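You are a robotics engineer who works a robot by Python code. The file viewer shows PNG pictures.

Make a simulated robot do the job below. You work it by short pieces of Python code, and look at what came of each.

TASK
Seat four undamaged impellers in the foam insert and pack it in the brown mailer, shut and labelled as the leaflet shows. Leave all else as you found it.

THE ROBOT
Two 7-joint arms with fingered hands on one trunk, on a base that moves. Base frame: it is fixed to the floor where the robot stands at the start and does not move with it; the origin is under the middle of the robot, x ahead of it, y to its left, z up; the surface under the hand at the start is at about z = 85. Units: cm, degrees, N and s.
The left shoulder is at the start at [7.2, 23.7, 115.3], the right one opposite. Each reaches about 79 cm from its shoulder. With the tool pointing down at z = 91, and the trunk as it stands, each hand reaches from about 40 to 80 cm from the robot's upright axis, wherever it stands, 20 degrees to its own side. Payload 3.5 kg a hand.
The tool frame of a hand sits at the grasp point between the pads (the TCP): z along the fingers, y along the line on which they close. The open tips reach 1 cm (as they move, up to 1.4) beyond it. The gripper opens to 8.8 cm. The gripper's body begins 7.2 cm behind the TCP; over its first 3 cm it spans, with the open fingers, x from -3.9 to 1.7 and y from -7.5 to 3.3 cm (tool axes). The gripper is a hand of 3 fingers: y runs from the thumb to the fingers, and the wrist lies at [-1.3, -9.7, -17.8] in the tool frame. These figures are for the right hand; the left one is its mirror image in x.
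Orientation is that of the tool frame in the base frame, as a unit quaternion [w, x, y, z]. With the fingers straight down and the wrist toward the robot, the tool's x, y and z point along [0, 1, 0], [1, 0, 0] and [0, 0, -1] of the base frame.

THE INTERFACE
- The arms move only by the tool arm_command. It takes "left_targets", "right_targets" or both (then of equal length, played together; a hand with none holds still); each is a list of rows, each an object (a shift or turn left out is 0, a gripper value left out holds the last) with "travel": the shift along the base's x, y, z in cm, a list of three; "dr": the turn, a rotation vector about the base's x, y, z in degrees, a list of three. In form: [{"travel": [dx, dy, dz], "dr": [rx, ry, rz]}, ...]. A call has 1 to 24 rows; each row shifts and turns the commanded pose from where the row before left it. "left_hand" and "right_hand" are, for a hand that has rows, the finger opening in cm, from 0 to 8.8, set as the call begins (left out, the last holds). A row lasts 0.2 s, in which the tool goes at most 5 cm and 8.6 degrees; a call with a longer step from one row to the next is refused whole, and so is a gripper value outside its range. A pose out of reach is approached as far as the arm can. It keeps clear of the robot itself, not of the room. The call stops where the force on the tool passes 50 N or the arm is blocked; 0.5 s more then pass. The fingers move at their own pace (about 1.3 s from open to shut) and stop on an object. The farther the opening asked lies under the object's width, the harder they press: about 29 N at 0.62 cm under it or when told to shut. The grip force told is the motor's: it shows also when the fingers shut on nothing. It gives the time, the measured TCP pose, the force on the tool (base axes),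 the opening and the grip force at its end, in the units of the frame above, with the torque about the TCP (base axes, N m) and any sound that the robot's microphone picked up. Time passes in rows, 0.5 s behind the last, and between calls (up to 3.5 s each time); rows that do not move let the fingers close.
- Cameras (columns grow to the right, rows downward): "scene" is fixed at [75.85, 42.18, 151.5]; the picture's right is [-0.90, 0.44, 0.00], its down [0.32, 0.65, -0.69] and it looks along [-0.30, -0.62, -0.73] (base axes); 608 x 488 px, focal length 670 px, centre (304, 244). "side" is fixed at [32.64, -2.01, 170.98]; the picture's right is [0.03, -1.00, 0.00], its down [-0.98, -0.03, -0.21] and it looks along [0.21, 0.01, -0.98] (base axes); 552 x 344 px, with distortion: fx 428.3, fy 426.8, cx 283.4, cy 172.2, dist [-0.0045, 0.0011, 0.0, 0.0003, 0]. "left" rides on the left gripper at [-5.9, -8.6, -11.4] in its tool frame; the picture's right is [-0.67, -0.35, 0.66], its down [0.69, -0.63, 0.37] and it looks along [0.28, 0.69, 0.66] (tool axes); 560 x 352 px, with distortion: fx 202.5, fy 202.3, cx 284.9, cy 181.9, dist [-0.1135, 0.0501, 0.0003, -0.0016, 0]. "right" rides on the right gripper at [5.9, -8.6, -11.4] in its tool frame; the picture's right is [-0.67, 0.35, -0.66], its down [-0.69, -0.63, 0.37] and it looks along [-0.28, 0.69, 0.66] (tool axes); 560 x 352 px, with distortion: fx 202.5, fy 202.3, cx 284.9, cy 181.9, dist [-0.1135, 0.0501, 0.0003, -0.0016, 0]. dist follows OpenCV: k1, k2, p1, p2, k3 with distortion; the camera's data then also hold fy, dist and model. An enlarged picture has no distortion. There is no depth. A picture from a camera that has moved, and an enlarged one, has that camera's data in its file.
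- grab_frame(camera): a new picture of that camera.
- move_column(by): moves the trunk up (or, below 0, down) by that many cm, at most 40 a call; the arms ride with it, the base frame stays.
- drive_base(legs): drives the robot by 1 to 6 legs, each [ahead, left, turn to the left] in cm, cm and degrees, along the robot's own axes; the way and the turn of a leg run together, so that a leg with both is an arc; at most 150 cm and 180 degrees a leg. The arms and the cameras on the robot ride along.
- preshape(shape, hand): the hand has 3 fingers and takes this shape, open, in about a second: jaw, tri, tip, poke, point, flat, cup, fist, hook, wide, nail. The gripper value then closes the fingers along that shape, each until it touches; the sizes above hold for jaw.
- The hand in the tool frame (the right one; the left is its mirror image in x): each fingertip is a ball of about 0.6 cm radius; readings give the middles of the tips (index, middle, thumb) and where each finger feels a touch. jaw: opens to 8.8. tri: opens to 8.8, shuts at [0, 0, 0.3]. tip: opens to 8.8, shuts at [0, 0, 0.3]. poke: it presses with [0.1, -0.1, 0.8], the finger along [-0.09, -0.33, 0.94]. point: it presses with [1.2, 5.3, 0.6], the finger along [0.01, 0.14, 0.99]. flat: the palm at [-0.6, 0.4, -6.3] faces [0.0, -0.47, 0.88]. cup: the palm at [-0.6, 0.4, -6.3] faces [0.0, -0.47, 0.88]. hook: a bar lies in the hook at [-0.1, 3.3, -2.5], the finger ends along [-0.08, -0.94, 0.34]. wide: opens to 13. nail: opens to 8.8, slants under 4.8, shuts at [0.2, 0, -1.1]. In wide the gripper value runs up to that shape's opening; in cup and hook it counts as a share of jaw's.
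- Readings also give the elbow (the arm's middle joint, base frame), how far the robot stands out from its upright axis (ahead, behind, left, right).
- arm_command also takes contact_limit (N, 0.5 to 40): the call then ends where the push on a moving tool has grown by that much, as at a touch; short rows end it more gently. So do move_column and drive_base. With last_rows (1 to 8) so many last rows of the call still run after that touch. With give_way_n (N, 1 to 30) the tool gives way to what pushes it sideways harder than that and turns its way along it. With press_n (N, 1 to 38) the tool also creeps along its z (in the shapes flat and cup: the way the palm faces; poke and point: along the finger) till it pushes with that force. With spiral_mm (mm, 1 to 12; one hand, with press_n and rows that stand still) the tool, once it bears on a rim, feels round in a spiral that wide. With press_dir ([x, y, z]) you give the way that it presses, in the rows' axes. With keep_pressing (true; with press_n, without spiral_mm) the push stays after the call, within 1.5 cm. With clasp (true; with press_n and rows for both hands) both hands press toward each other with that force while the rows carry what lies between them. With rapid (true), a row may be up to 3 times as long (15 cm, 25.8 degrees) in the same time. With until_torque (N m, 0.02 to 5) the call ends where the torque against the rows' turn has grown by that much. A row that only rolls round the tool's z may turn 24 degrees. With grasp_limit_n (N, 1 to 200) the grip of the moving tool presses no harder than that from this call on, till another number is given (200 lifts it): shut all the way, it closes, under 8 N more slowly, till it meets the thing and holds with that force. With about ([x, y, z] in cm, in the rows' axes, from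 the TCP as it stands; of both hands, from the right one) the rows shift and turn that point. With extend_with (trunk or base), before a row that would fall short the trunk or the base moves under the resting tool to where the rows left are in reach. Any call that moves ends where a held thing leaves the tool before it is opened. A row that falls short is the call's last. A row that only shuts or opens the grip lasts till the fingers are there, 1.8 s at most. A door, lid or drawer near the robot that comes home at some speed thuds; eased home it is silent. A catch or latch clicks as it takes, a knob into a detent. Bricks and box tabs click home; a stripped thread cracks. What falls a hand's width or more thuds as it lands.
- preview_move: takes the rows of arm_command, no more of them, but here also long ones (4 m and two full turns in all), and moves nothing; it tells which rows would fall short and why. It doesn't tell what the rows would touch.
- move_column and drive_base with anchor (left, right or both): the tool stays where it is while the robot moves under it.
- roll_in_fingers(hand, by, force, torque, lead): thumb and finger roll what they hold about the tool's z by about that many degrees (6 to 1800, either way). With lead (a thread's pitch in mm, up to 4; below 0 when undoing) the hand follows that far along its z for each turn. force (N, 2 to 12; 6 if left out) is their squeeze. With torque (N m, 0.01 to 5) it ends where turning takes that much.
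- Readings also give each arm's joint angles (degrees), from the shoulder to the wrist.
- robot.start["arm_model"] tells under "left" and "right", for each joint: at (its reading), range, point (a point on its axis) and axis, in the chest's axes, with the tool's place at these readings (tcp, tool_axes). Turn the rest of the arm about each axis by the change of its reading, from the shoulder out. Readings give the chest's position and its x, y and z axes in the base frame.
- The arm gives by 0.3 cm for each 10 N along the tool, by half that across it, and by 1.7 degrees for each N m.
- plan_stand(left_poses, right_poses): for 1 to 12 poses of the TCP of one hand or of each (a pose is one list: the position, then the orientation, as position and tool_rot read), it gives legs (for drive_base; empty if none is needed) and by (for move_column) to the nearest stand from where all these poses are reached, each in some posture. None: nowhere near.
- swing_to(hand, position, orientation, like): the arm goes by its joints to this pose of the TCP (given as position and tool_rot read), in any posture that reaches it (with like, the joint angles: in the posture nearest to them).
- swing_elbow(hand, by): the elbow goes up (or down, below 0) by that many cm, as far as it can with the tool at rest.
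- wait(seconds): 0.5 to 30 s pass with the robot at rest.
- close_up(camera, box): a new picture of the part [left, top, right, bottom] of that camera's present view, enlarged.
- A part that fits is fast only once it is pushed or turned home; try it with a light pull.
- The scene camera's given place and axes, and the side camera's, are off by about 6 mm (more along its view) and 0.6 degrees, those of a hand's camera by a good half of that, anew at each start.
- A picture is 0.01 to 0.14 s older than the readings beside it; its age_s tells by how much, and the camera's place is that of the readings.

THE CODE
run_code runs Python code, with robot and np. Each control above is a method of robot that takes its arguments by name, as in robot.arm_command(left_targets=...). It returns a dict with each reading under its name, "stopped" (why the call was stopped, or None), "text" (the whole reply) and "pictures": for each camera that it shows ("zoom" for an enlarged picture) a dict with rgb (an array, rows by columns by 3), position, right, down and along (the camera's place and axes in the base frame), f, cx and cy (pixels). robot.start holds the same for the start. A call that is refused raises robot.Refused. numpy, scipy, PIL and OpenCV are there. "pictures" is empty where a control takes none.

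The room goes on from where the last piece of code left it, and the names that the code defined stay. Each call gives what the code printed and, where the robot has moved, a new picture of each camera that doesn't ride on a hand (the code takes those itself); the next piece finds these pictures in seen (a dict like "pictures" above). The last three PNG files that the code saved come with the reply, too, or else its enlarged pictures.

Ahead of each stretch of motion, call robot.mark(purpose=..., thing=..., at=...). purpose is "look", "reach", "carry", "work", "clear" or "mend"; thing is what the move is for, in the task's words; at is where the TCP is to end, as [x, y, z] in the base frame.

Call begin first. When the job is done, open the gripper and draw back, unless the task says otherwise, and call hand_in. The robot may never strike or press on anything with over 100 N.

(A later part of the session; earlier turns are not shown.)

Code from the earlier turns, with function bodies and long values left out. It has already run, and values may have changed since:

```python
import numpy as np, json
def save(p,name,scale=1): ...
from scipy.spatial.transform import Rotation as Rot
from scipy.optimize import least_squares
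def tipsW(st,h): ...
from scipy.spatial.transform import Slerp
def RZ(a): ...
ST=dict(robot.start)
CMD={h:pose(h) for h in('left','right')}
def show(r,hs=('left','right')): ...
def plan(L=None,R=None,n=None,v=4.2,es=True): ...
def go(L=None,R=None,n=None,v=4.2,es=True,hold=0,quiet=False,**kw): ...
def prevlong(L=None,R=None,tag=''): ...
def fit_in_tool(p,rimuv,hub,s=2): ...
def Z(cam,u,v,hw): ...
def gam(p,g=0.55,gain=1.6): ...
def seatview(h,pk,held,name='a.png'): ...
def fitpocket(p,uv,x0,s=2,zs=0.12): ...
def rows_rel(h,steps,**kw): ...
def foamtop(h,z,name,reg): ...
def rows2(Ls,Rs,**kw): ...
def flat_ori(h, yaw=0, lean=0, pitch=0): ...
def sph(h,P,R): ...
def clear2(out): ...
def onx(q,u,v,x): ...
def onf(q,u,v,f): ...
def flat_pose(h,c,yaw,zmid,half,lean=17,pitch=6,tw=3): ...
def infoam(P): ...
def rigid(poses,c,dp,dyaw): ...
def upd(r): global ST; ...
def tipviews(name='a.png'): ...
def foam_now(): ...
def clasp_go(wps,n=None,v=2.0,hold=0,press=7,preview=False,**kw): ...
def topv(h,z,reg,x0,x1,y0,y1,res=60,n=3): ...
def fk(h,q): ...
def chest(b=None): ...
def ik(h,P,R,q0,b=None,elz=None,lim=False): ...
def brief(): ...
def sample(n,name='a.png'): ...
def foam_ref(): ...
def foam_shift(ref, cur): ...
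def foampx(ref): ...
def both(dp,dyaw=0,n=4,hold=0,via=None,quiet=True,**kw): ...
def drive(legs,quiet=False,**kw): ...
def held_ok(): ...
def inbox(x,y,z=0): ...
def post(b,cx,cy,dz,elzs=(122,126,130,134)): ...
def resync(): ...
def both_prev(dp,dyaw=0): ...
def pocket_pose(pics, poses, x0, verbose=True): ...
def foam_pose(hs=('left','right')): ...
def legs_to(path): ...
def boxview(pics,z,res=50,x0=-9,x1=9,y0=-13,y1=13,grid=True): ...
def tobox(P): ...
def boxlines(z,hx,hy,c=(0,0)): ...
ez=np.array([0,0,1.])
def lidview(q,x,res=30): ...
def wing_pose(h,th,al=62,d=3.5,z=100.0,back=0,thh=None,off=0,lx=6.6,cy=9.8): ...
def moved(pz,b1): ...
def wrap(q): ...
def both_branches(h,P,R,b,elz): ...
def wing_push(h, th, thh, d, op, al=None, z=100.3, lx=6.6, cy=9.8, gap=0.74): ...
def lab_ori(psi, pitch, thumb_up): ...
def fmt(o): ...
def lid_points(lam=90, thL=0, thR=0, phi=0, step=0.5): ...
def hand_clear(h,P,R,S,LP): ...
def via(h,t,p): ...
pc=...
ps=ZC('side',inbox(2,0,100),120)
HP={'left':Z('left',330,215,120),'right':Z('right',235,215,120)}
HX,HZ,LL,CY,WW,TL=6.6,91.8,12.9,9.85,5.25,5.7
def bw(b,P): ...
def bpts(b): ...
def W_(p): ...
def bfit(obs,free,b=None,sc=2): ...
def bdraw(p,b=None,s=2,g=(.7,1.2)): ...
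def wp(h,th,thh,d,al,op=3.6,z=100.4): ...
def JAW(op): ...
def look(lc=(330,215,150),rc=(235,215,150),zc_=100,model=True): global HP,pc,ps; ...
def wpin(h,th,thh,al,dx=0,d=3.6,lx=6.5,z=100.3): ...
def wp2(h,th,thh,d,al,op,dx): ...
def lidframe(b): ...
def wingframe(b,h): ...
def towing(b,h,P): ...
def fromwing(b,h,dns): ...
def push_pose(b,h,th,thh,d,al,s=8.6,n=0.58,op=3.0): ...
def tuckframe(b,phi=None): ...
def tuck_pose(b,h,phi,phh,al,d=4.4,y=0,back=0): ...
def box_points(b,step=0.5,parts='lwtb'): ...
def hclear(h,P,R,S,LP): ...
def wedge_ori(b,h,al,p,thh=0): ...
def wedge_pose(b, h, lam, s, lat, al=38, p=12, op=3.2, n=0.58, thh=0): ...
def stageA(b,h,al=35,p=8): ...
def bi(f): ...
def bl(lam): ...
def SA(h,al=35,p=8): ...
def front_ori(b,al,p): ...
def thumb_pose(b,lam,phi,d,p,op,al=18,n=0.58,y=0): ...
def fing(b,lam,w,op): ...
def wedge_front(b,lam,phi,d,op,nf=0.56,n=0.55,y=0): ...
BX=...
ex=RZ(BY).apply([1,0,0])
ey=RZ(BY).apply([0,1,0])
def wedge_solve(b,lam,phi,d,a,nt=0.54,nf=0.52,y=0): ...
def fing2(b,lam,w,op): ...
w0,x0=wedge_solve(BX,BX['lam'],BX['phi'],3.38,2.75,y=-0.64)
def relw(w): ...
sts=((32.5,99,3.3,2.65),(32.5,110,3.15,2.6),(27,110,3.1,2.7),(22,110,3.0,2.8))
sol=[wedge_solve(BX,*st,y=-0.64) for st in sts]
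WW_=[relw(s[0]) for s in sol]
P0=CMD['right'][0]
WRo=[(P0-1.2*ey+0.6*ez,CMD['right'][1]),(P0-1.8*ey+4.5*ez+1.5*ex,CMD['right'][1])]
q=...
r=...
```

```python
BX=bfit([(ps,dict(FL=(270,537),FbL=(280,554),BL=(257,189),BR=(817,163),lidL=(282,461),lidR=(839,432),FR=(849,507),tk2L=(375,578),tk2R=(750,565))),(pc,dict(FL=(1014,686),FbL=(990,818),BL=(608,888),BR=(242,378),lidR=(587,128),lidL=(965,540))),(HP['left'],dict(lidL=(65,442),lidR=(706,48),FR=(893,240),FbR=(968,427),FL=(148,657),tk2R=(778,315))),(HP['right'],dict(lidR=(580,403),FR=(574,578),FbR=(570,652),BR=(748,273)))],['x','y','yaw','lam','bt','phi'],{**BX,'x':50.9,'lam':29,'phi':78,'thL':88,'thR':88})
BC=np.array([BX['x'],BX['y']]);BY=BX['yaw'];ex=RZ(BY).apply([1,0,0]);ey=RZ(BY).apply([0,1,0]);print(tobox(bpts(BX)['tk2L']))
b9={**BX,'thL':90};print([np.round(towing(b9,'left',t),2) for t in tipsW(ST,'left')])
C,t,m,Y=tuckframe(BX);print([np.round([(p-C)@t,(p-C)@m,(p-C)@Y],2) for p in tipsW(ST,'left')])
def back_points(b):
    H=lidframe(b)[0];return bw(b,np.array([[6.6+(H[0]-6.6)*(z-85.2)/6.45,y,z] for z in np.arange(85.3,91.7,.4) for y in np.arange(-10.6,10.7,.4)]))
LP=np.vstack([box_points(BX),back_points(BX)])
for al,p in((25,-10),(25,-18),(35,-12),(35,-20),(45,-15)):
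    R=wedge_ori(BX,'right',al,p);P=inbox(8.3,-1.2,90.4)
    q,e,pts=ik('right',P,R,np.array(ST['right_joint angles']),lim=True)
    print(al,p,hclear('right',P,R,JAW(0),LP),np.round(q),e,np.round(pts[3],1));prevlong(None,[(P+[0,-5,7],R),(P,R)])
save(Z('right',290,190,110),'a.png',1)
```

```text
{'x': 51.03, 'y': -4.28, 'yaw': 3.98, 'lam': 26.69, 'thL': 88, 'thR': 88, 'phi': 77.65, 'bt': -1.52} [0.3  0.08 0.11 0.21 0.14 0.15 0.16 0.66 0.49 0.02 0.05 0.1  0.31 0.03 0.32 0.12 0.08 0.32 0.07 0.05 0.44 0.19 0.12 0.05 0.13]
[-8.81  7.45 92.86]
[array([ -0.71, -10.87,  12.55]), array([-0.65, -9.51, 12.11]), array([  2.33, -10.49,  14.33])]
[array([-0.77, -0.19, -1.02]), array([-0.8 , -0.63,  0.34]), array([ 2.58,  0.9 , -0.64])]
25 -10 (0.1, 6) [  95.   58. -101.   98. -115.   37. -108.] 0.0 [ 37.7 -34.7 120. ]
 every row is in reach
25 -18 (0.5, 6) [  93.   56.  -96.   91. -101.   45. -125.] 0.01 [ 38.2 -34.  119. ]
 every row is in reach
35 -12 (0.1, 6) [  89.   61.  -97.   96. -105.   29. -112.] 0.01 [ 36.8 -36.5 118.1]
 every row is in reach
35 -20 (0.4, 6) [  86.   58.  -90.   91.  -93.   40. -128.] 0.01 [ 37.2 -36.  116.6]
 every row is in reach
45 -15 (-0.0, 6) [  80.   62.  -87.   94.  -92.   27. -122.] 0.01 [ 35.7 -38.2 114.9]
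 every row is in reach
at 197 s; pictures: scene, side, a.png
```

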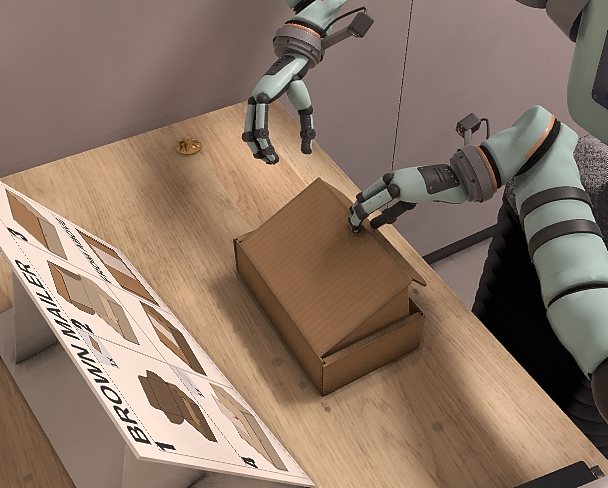

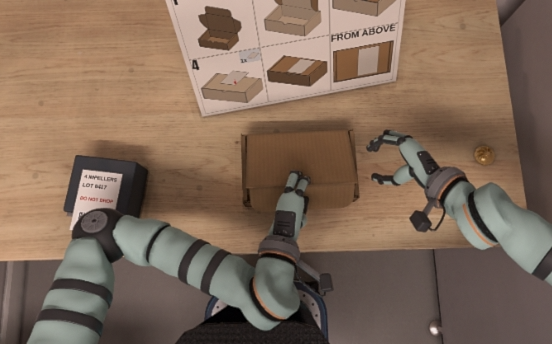

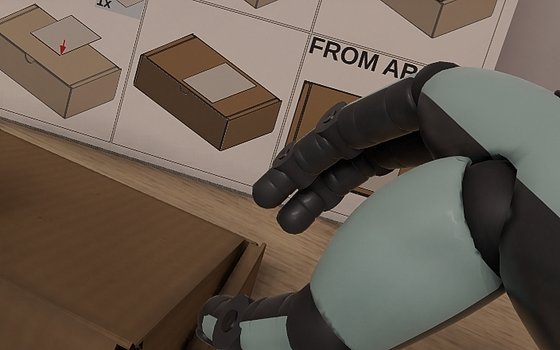

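```python
RB=wedge_ori(BX,'right',28,-20);sr=Slerp([0,1],Rot.concatenate([CMD['right'][1],RB]))
WR=[(inbox(5.0,-7.0,99.0),sr(.55)),(inbox(9.2,-2.0,94.2),sr(.95)),(inbox(9.0,-1.0,90.8),RB),(inbox(8.0,-1.0,90.4),RB)]
out=plan(None,WR,n=11);print([hclear('right',out['right'][2][i],out['right'][3][i],JAW(max(0,3.5-1.2*i)),LP)[0] for i in range(12)])
t=robot.preview_move(right_targets=out['right'][0])['text'];print(t[:100])
if t.startswith('every row'):
    robot.mark(purpose='reach',thing='back wall of the mailer, to keep it from sliding',at=[float(x) for x in WR[-1][0]])
    r=go(None,WR,n=11,hold=1,right_hand=0.5)
    print(ST['left_wrist_force'],ST.get('left_touch'))
    look(lc=(340,240,170),rc=(260,200,190),zc_=95)
```

```text
[3.0, 3.1, 3.6, 4.3, 4.7, 4.8, 4.5, 3.7, 2.7, 1.4, 0.9, 0.2]
every row is in reach
right fingertips at the last pose, as now bent (base frame): [[61.3, -4.0, 89.
t 197.9 stopped: stopped in row 4 (left hand): the held thing left the tool; the commanded pose is now the measured one
  right [ 52.7  -14.57 100.43] err [-6.38 -9.85 10.03] [  7.47 -20.73   1.1 ] F [-0.5, 0.5, 0.3] T [-0.01, -0.01, -0.01] open 0.79 grip 11.4
    right_fingertips: [[0.48, 0.67, 0.3], [-0.8, 0.73, 0.31], [-0.09, -0.83, 0.13]]
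    right_joint angles: [96.7, 91.8, -98.8, 124.0, -113.5, 25.1, -111.2]
    right_elbow: [24.82, -45.98, 124.62]
    right joints allow a turn about the tool's z of: [360.0, -10.0]
    robot x, y, heading: [3.8, 3.37, 3.4]
    chest position: [4.3, 3.17, 115.28]
    stops so far: 3
    stopped in row 4 (left hand): the held thing left the tool; the commanded pose is now the measured one
[0.0, 0.2, 1.5] [None, None, [0.42, -2.37, 1.0]]
at 198 s; pictures: scene, side, a.png, b.png, c.png
```

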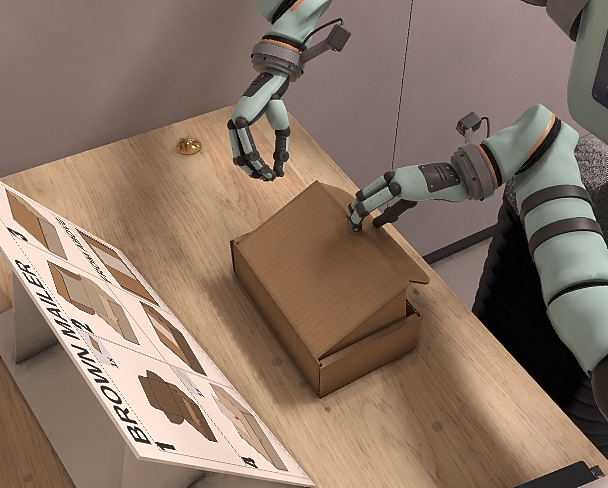

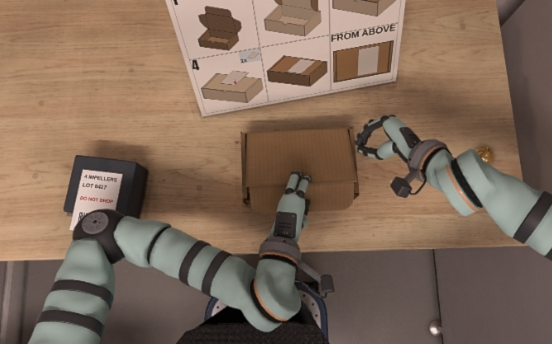

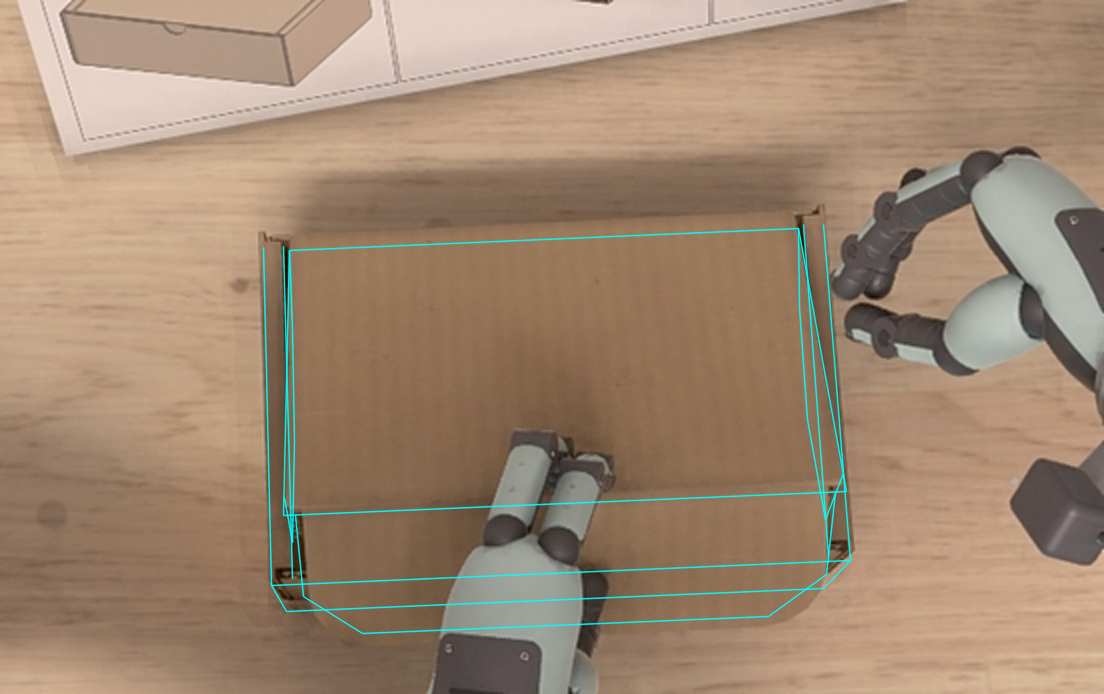

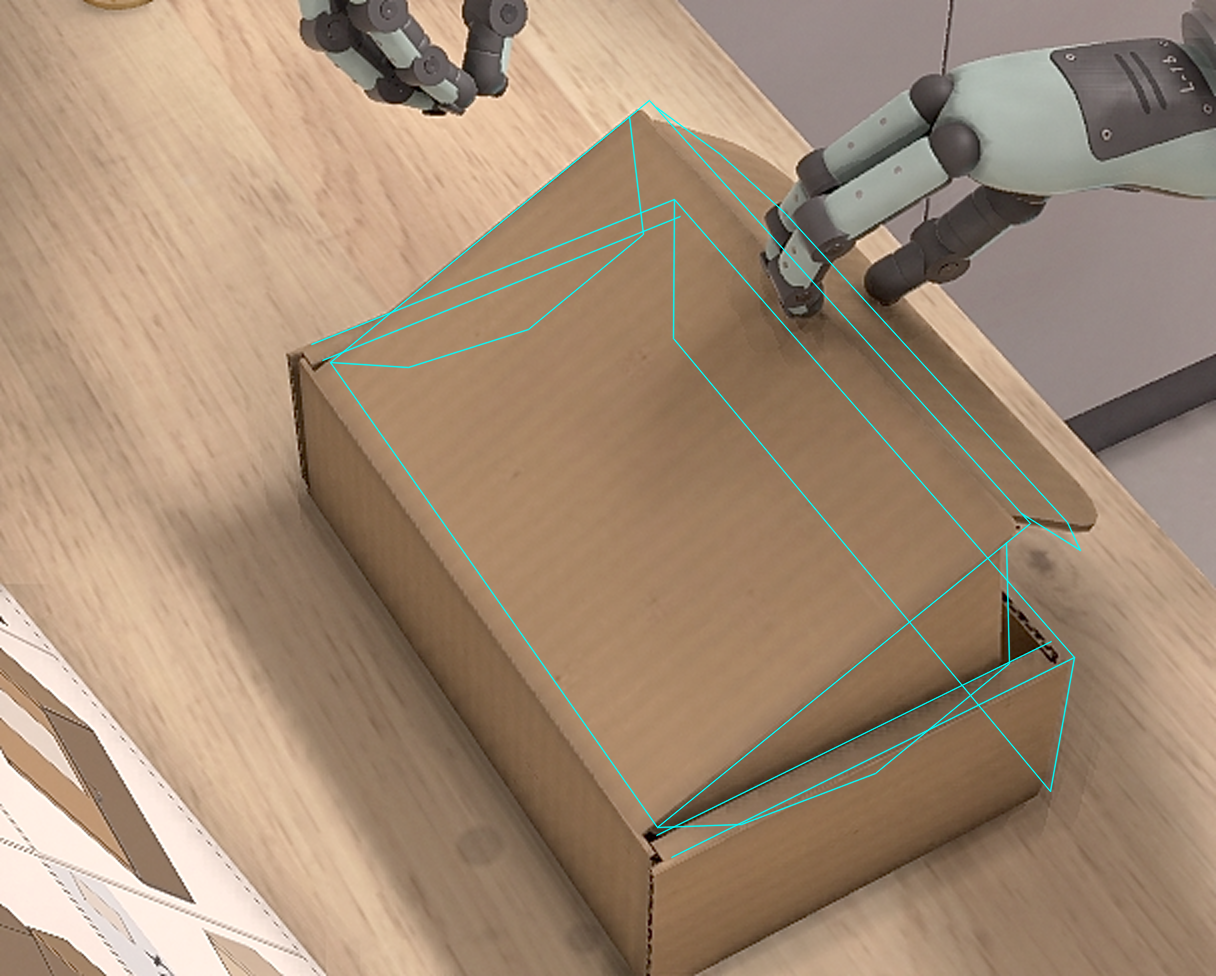

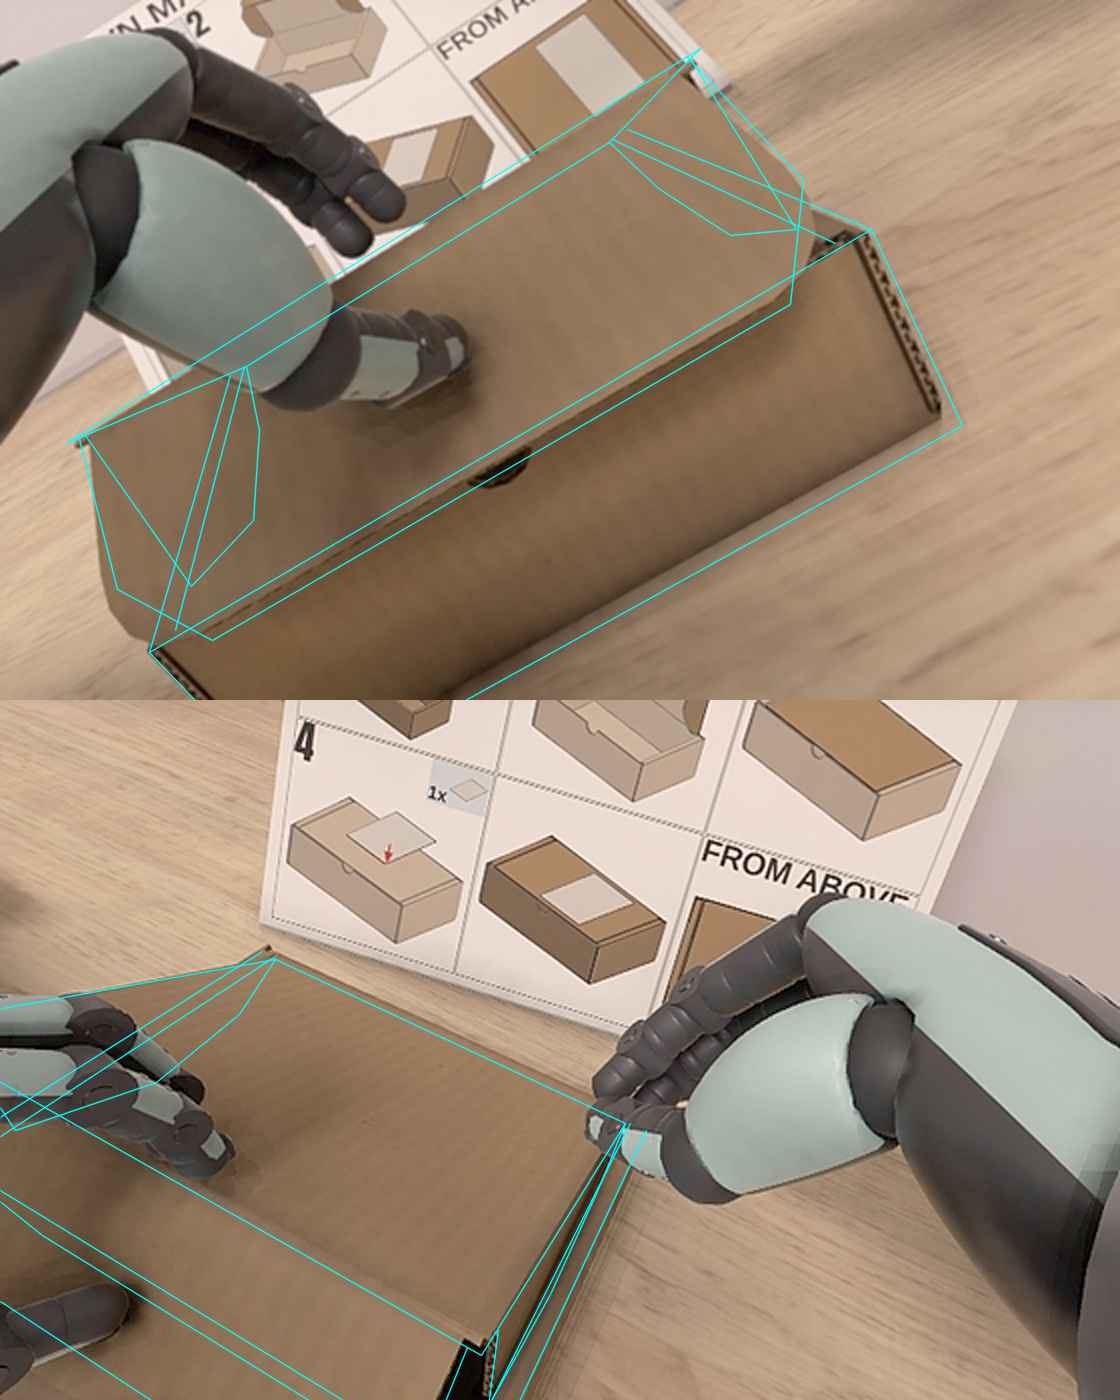

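```python
import inspect
print(BX, BC, BY)
print(CMD)
show(ST)
```

```text
{'x': 51.03, 'y': -4.28, 'yaw': 3.98, 'lam': 26.69, 'thL': 88, 'thR': 88, 'phi': 77.65, 'bt': -1.52} [51.03 -4.28] 3.98
{'left': (array([45.05, -5.12, 97.13]), Rotation.from_matrix(array([[ 0.09,  0.84,  0.53],
                            [ 0.96,  0.07, -0.27],
                            [-0.27,  0.53, -0.8 ]]))), 'right': (array([ 52.7 , -14.57, 100.43]), Rotation.from_matrix(array([[-0.1 ,  0.99, -0.04],
                            [ 0.83,  0.11,  0.55],
                            [ 0.55,  0.02, -0.83]])))}
t 197.9 stopped: stopped in row 4 (left hand): the held thing left the tool; the commanded pose is now the measured one
  left [44.79 -5.24 97.19] err [-0.26 -0.12  0.06] [-0.08 -0.18 -0.24] F [0.0, 0.2, 1.5] T [0.01, -0.01, 0.02] open 2.9 grip 0.1
  right [ 52.7  -14.57 100.43] err [0. 0. 0.] [0. 0. 0.] F [-0.5, 0.5, 0.3] T [-0.01, -0.01, -0.01] open 0.79 grip 11.4
    left_fingertips: [[-0.44, 2.16, 0.34], [0.87, 2.03, 0.27], [0.02, -2.1, 0.37]]
    left_touch: [-, -, [0.42, -2.37, 1.0]]
    left_joint angles: [70.4, 14.5, -76.1, 121.0, 39.2, -132.1, 148.6]
    left_elbow: [36.1, 27.61, 102.02]
    right_fingertips: [[0.48, 0.67, 0.3], [-0.8, 0.73, 0.31], [-0.09, -0.83, 0.13]]
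    right_joint angles: [96.7, 91.8, -98.8, 124.0, -113.5, 25.1, -111.2]
    right_elbow: [24.82, -45.98, 124.62]
    right joints allow a turn about the tool's z of: [360.0, -10.0]
    robot x, y, heading: [3.8, 3.37, 3.4]
    chest position: [4.3, 3.17, 115.28]
    stops so far: 3
    stopped in row 4 (left hand): the held thing left the tool; the commanded pose is now the measured one
at 198 s; pictures: none, as the robot has not moved
```

```python
look()
print(CMD['left'][0],ST['left_position'] if 'left_position' in ST else list(ST.keys()))
```

```text
[45.05 -5.12 97.13] [44.79, -5.24, 97.19]
at 198 s; pictures: a.png, b.png, c.png
```

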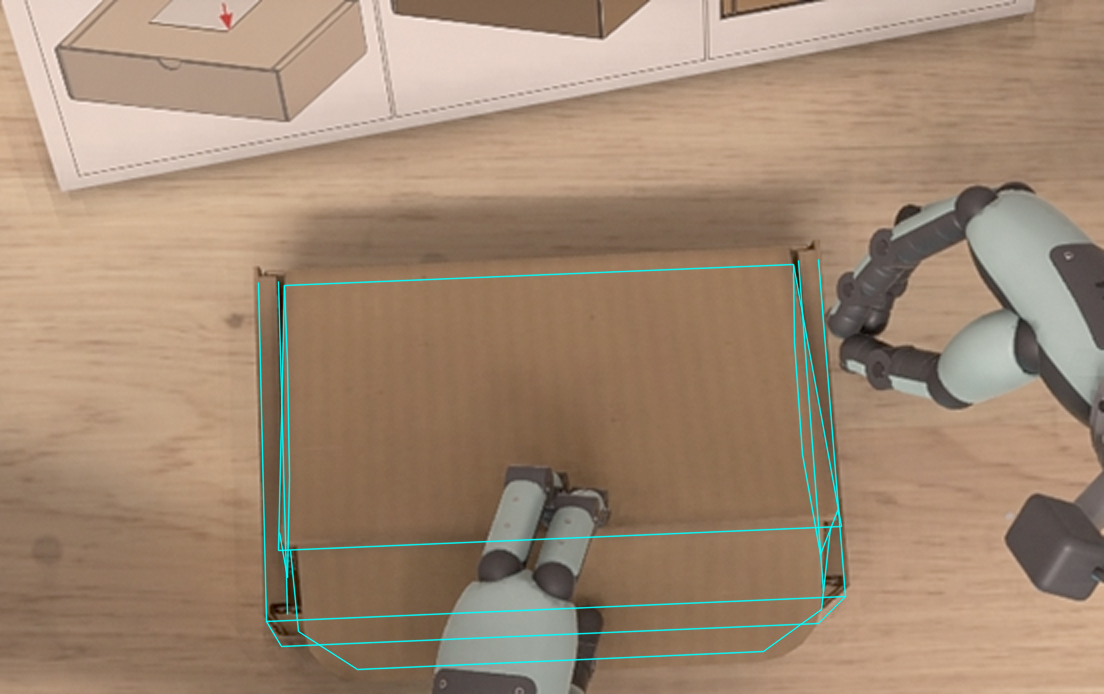

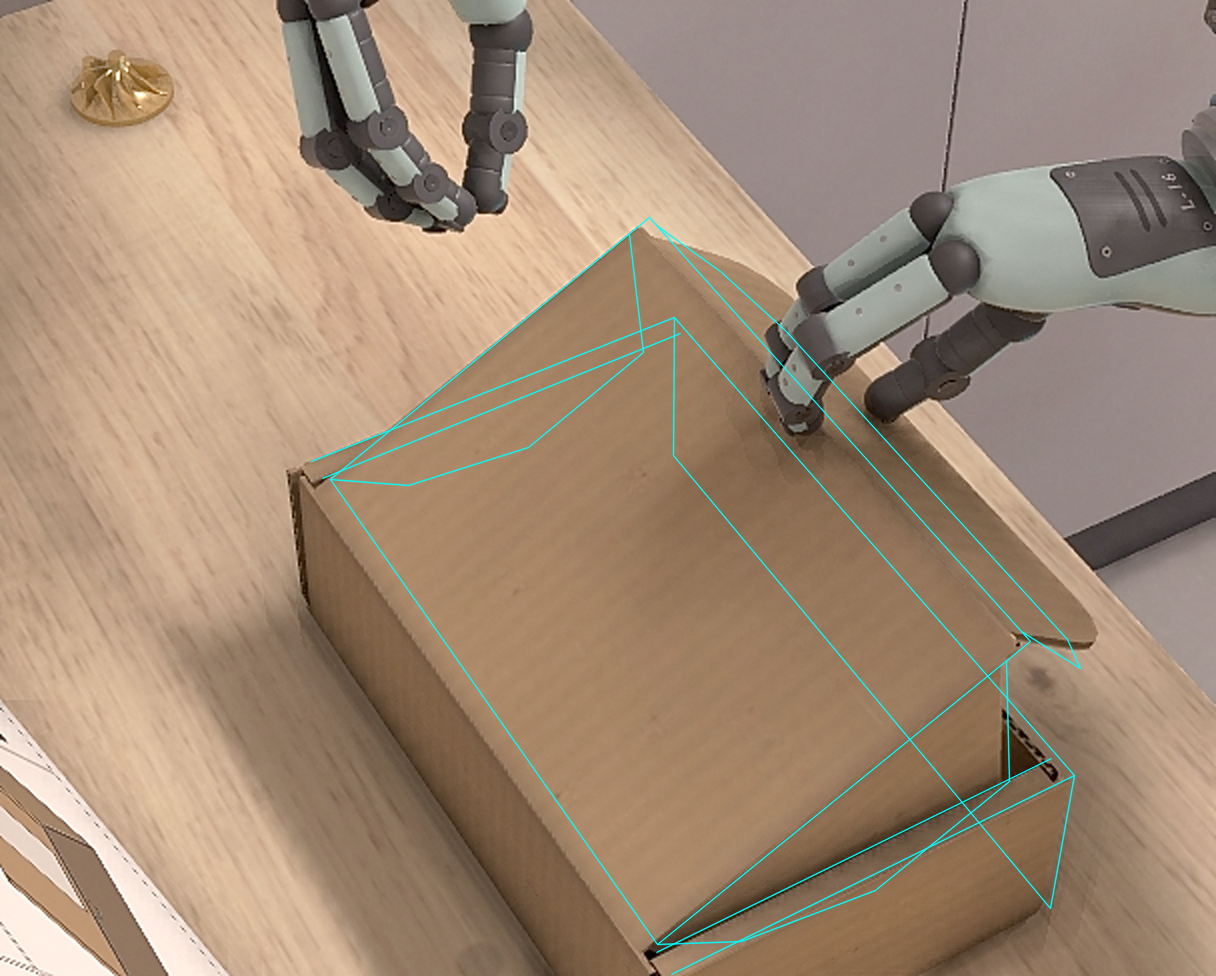

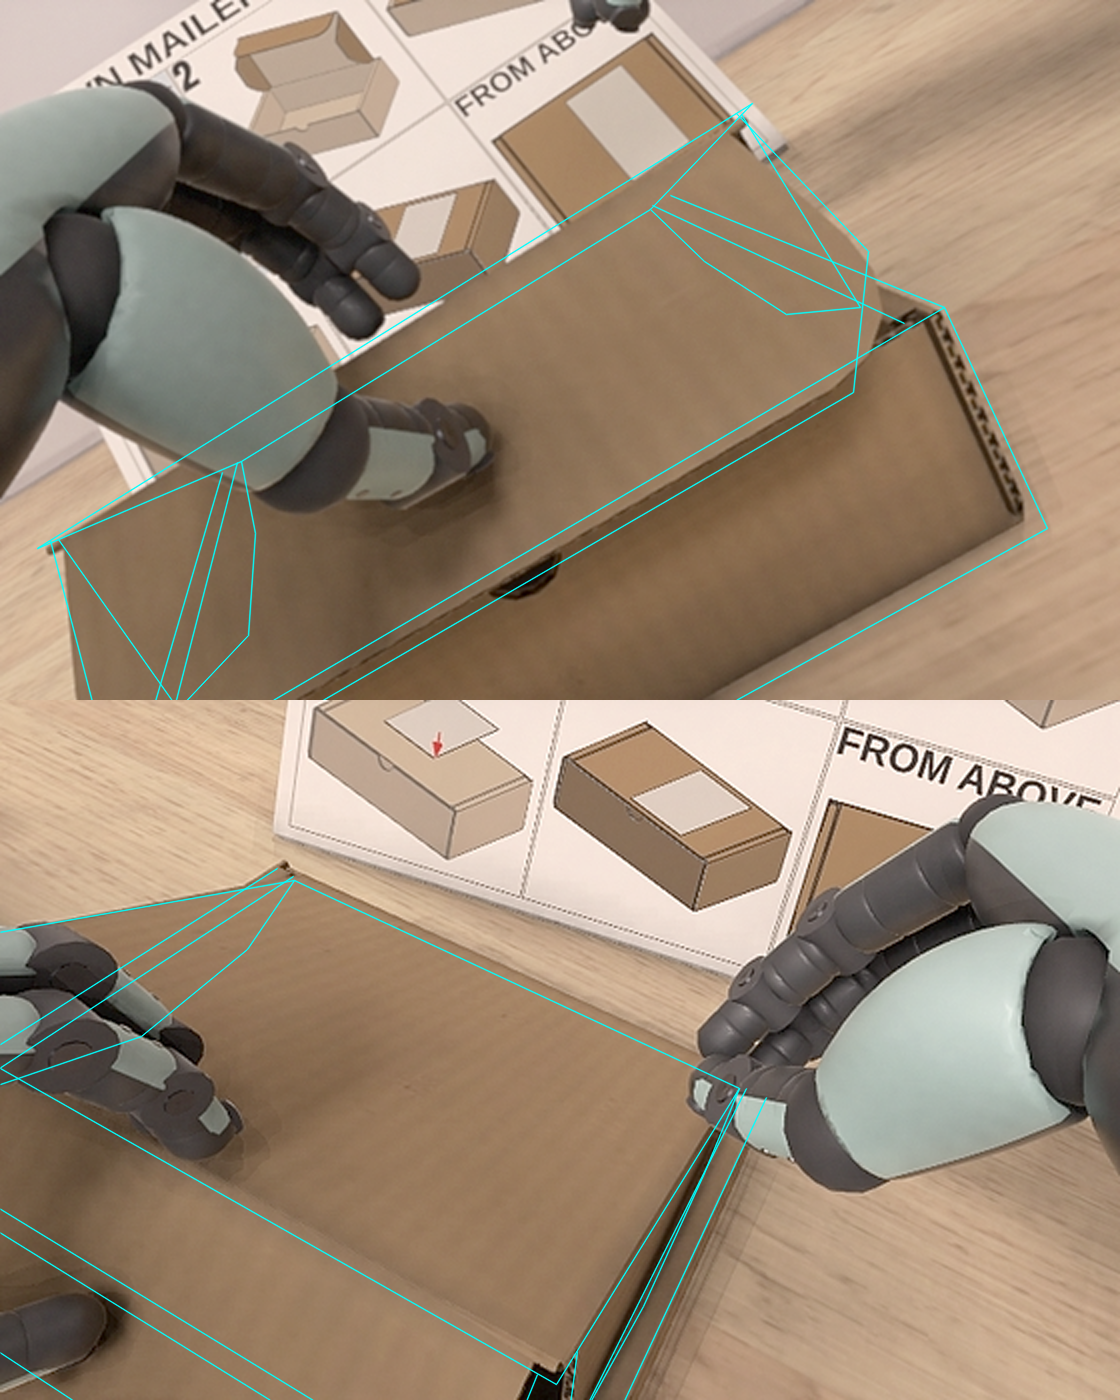

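```python
obs=[(ps,dict(BL=(258,273),BR=(818,250),lidL=(277,546),lidR=(838,519))),
 (pc,dict(BR=(302,468),FL=(1058,776),FbL=(1040,912),lidL=(1016,645),lidR=(640,228),tk1L=(1075,643))),
 (HP['left'],dict(FR=(926,312),FbR=(1024,521),lidR=(738,122),lidL=(48,552),tk2R=(842,378))),
 (HP['right'],dict(lidR=(562,668)))]
b2=bfit(obs,['x','y','yaw','lam','phi','bt'])
BX=b2;BC=np.array([BX['x'],BX['y']]);BY=BX['yaw'];ex=RZ(BY).apply([1,0,0]);ey=RZ(BY).apply([0,1,0])
look()
print(tobox(np.array(tipsW(ST,'left'))[0]),tobox(np.array(tipsW(ST,'left'))[1]),tobox(np.array(tipsW(ST,'left'))[2]))
```

```text
{'x': 51.4, 'y': -4.21, 'yaw': 4.0, 'lam': 25.57, 'thL': 88, 'thR': 88, 'phi': 65.54, 'bt': -0.92} [0.06 0.06 0.13 0.03 0.06 0.22 0.07 0.2  0.03 0.57 0.22 0.14 0.29 0.14 0.23 0.04]
[-4.74 -1.06 98.2 ] [-4.68  0.2  97.83] [-8.24 -0.69 95.76]
at 198 s; pictures: a.png, b.png, c.png
```

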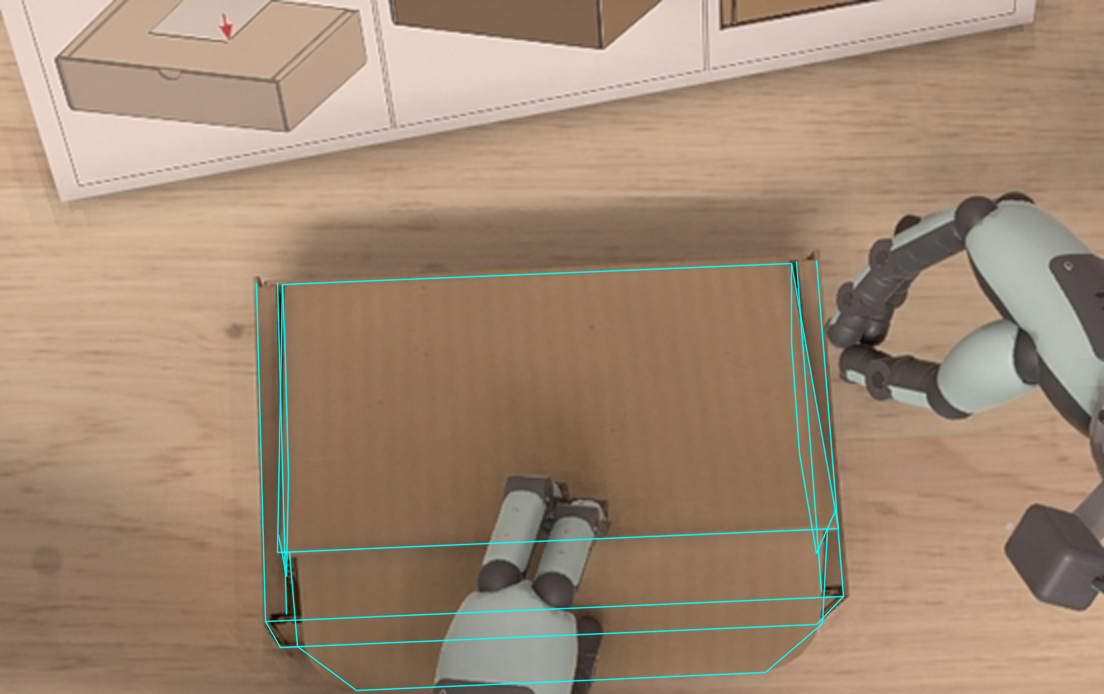

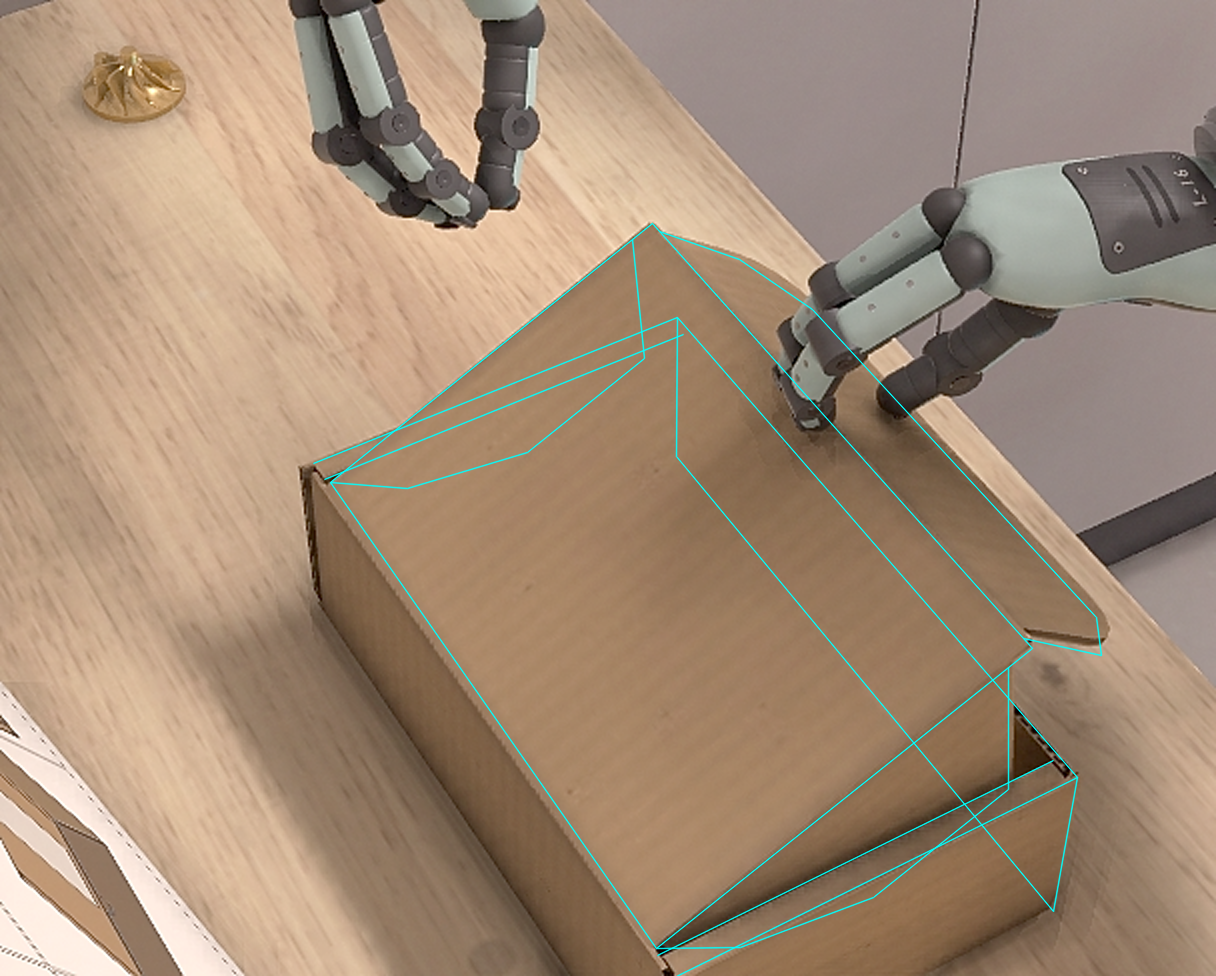

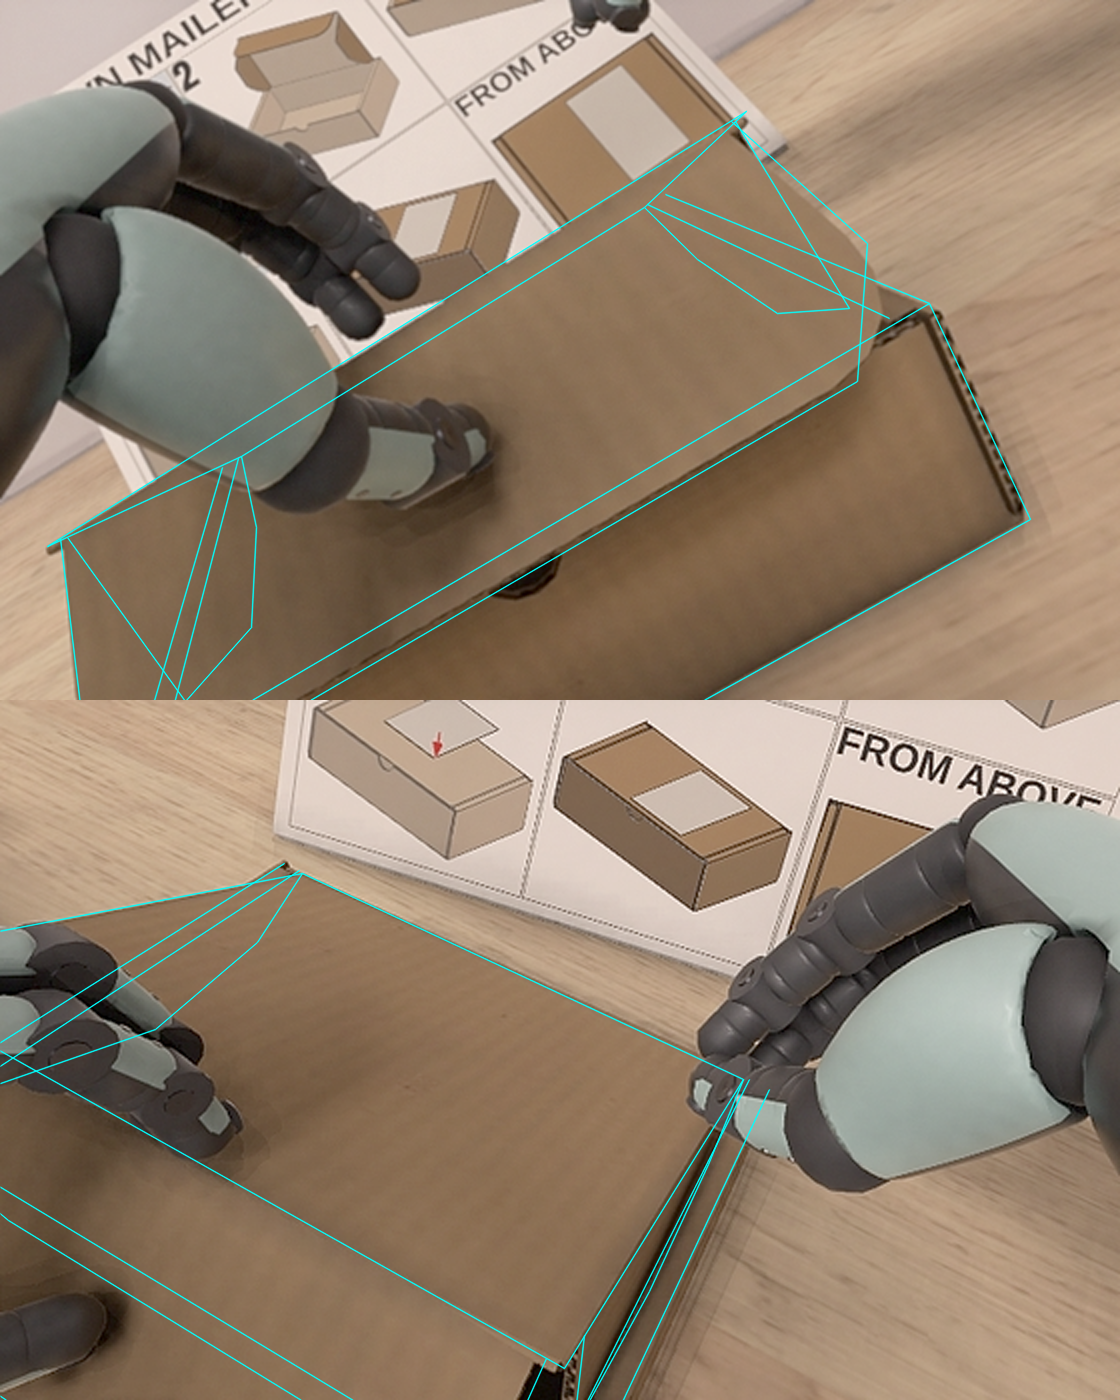

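```python
resync()
RB=wedge_ori(BX,'right',28,-20)
W=[(inbox(9.2,-2,94.2),RB),(inbox(9.0,-1,90.8),RB),(inbox(8.0,-1,90.4),RB)]
prevlong(R=W)
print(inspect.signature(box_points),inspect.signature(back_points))
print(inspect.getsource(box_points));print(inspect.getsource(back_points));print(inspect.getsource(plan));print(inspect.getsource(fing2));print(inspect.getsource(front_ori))
for P,R in W:
    print(np.round([tobox(P+R.apply(t)) for t in ST['right_fingertips']],2))
```

```text
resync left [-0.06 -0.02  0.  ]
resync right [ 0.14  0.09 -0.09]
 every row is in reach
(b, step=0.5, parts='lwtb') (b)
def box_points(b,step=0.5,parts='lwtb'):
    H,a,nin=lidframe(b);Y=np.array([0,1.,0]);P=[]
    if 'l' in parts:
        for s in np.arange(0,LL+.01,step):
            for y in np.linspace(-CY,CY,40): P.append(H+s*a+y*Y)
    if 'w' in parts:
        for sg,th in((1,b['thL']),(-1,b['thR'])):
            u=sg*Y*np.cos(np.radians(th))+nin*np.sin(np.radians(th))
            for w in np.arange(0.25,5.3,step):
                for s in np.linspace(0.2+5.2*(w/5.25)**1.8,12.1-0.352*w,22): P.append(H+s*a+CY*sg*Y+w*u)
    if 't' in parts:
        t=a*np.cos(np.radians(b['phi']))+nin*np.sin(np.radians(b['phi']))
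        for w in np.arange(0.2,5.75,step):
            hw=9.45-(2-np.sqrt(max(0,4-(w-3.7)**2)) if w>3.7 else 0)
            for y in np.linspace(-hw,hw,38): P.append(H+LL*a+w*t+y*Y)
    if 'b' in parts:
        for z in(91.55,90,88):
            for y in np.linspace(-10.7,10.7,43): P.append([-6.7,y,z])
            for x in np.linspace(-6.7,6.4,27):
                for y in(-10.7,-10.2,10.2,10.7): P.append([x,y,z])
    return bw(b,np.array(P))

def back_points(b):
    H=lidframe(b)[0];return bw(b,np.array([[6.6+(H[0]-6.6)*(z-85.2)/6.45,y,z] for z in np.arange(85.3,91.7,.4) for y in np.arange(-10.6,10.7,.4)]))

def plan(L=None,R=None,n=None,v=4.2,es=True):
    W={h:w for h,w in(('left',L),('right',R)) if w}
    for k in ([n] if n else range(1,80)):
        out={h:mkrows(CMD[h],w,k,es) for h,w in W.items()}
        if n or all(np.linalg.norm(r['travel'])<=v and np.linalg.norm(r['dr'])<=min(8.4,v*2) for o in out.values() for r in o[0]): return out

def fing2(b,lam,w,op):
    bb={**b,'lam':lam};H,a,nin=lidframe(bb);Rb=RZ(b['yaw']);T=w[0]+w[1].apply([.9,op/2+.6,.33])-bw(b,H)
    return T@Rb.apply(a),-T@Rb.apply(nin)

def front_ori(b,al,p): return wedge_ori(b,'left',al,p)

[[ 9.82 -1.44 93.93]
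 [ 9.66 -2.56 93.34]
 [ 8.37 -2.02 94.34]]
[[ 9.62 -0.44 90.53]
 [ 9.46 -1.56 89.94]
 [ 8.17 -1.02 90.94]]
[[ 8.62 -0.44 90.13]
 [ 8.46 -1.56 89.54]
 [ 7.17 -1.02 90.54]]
at 198 s; pictures: scene, side
```

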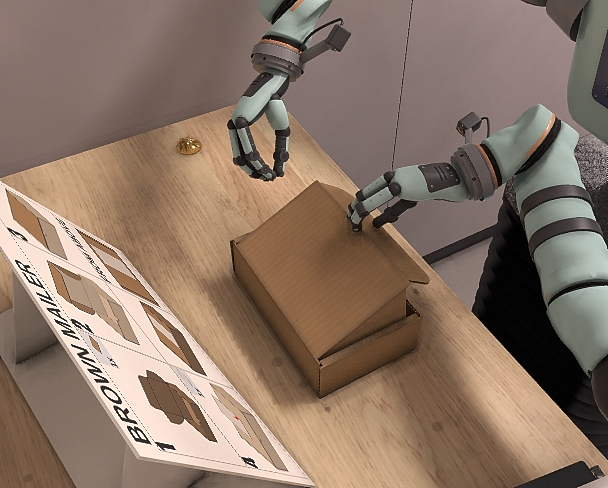

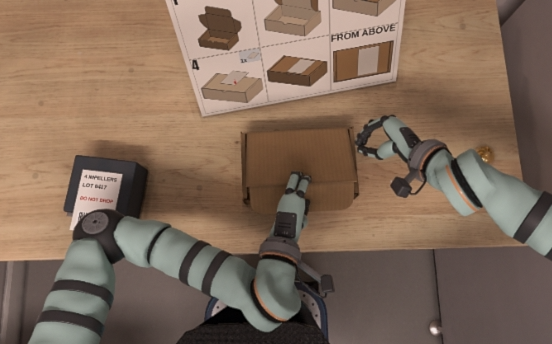

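```python
W=[(inbox(9.2,-2,94.2),RB),(inbox(9.0,-1,90.8),RB),(inbox(8.08,-1,90.4),RB)]
LP=np.vstack([box_points(BX),back_points(BX)])
p0,Q0=CMD['right']
print([hclear('right',p0+(W[0][0]-p0)*u,RB,JAW(0.5),LP) for u in np.linspace(0,1,8)],[hclear('right',*w,JAW(0.5),LP) for w in W])
robot.mark(purpose='reach',thing='back wall of the mailer',at=[float(x) for x in W[-1][0]])
r=go(R=W,v=3.2)
show(ST)
look(rc=(235,215,150))
```

```text
[(4.2, 1), (3.8, 1), (3.5, 1), (3.3, 1), (3.0, 1), (2.7, 1), (2.5, 1), (2.4, 5)] [(2.4, 5), (0.9, 5), (0.0, 5)]
t 200.2 stopped: None
  right [59.54 -4.51 90.46] err [0.01 0.13 0.06] [ 0.32 -0.18  0.08] F [3.7, 0.2, 2.5] T [-0.04, 0.08, 0.01] open 0.3 grip 0.0
    right_fingertips: [[0.49, 0.74, 0.41], [-0.8, 0.73, 0.31], [-0.04, -0.57, 0.19]]
    right_touch: [-, -, [-0.16, -1.65, -0.48]]
    right_joint angles: [96.1, 56.2, -101.5, 91.2, -91.8, 39.4, -125.5]
    right_elbow: [38.15, -33.49, 120.37]
    right joints allow a turn about the tool's z of: [100.0, -20.0]
    robot x, y, heading: [3.79, 3.36, 3.4]
    chest position: [4.71, 3.16, 115.32]
    stops so far: 3
t 200.2 stopped: None
  left [45.01 -5.09 97.25] err [0.02 0.05 0.12] [-0.31  0.05 -0.34] F [-1.8, 0.3, 2.7] T [-0.01, 0.05, -0.02] open 3.06 grip 0.2
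  right [59.54 -4.51 90.46] err [0.01 0.13 0.06] [ 0.32 -0.18  0.08] F [3.7, 0.2, 2.5] T [-0.04, 0.08, 0.01] open 0.3 grip 0.0
    left_fingertips: [[-0.44, 2.16, 0.34], [0.87, 2.03, 0.27], [0.1, -2.04, 0.18]]
    left_touch: [-, -, [0.47, -2.32, 0.87]]
    left_joint angles: [70.2, 14.4, -75.9, 121.1, 39.3, -132.4, 148.5]
    left_elbow: [36.02, 27.47, 102.07]
    right_fingertips: [[0.49, 0.74, 0.41], [-0.8, 0.73, 0.31], [-0.04, -0.57, 0.19]]
    right_touch: [-, -, [-0.16, -1.65, -0.48]]
    right_joint angles: [96.1, 56.2, -101.5, 91.2, -91.8, 39.4, -125.5]
    right_elbow: [38.15, -33.49, 120.37]
    right joints allow a turn about the tool's z of: [100.0, -20.0]
    robot x, y, heading: [3.79, 3.36, 3.4]
    chest position: [4.71, 3.16, 115.32]
    stops so far: 3
at 200 s; pictures: scene, side, a.png, b.png, c.png
```

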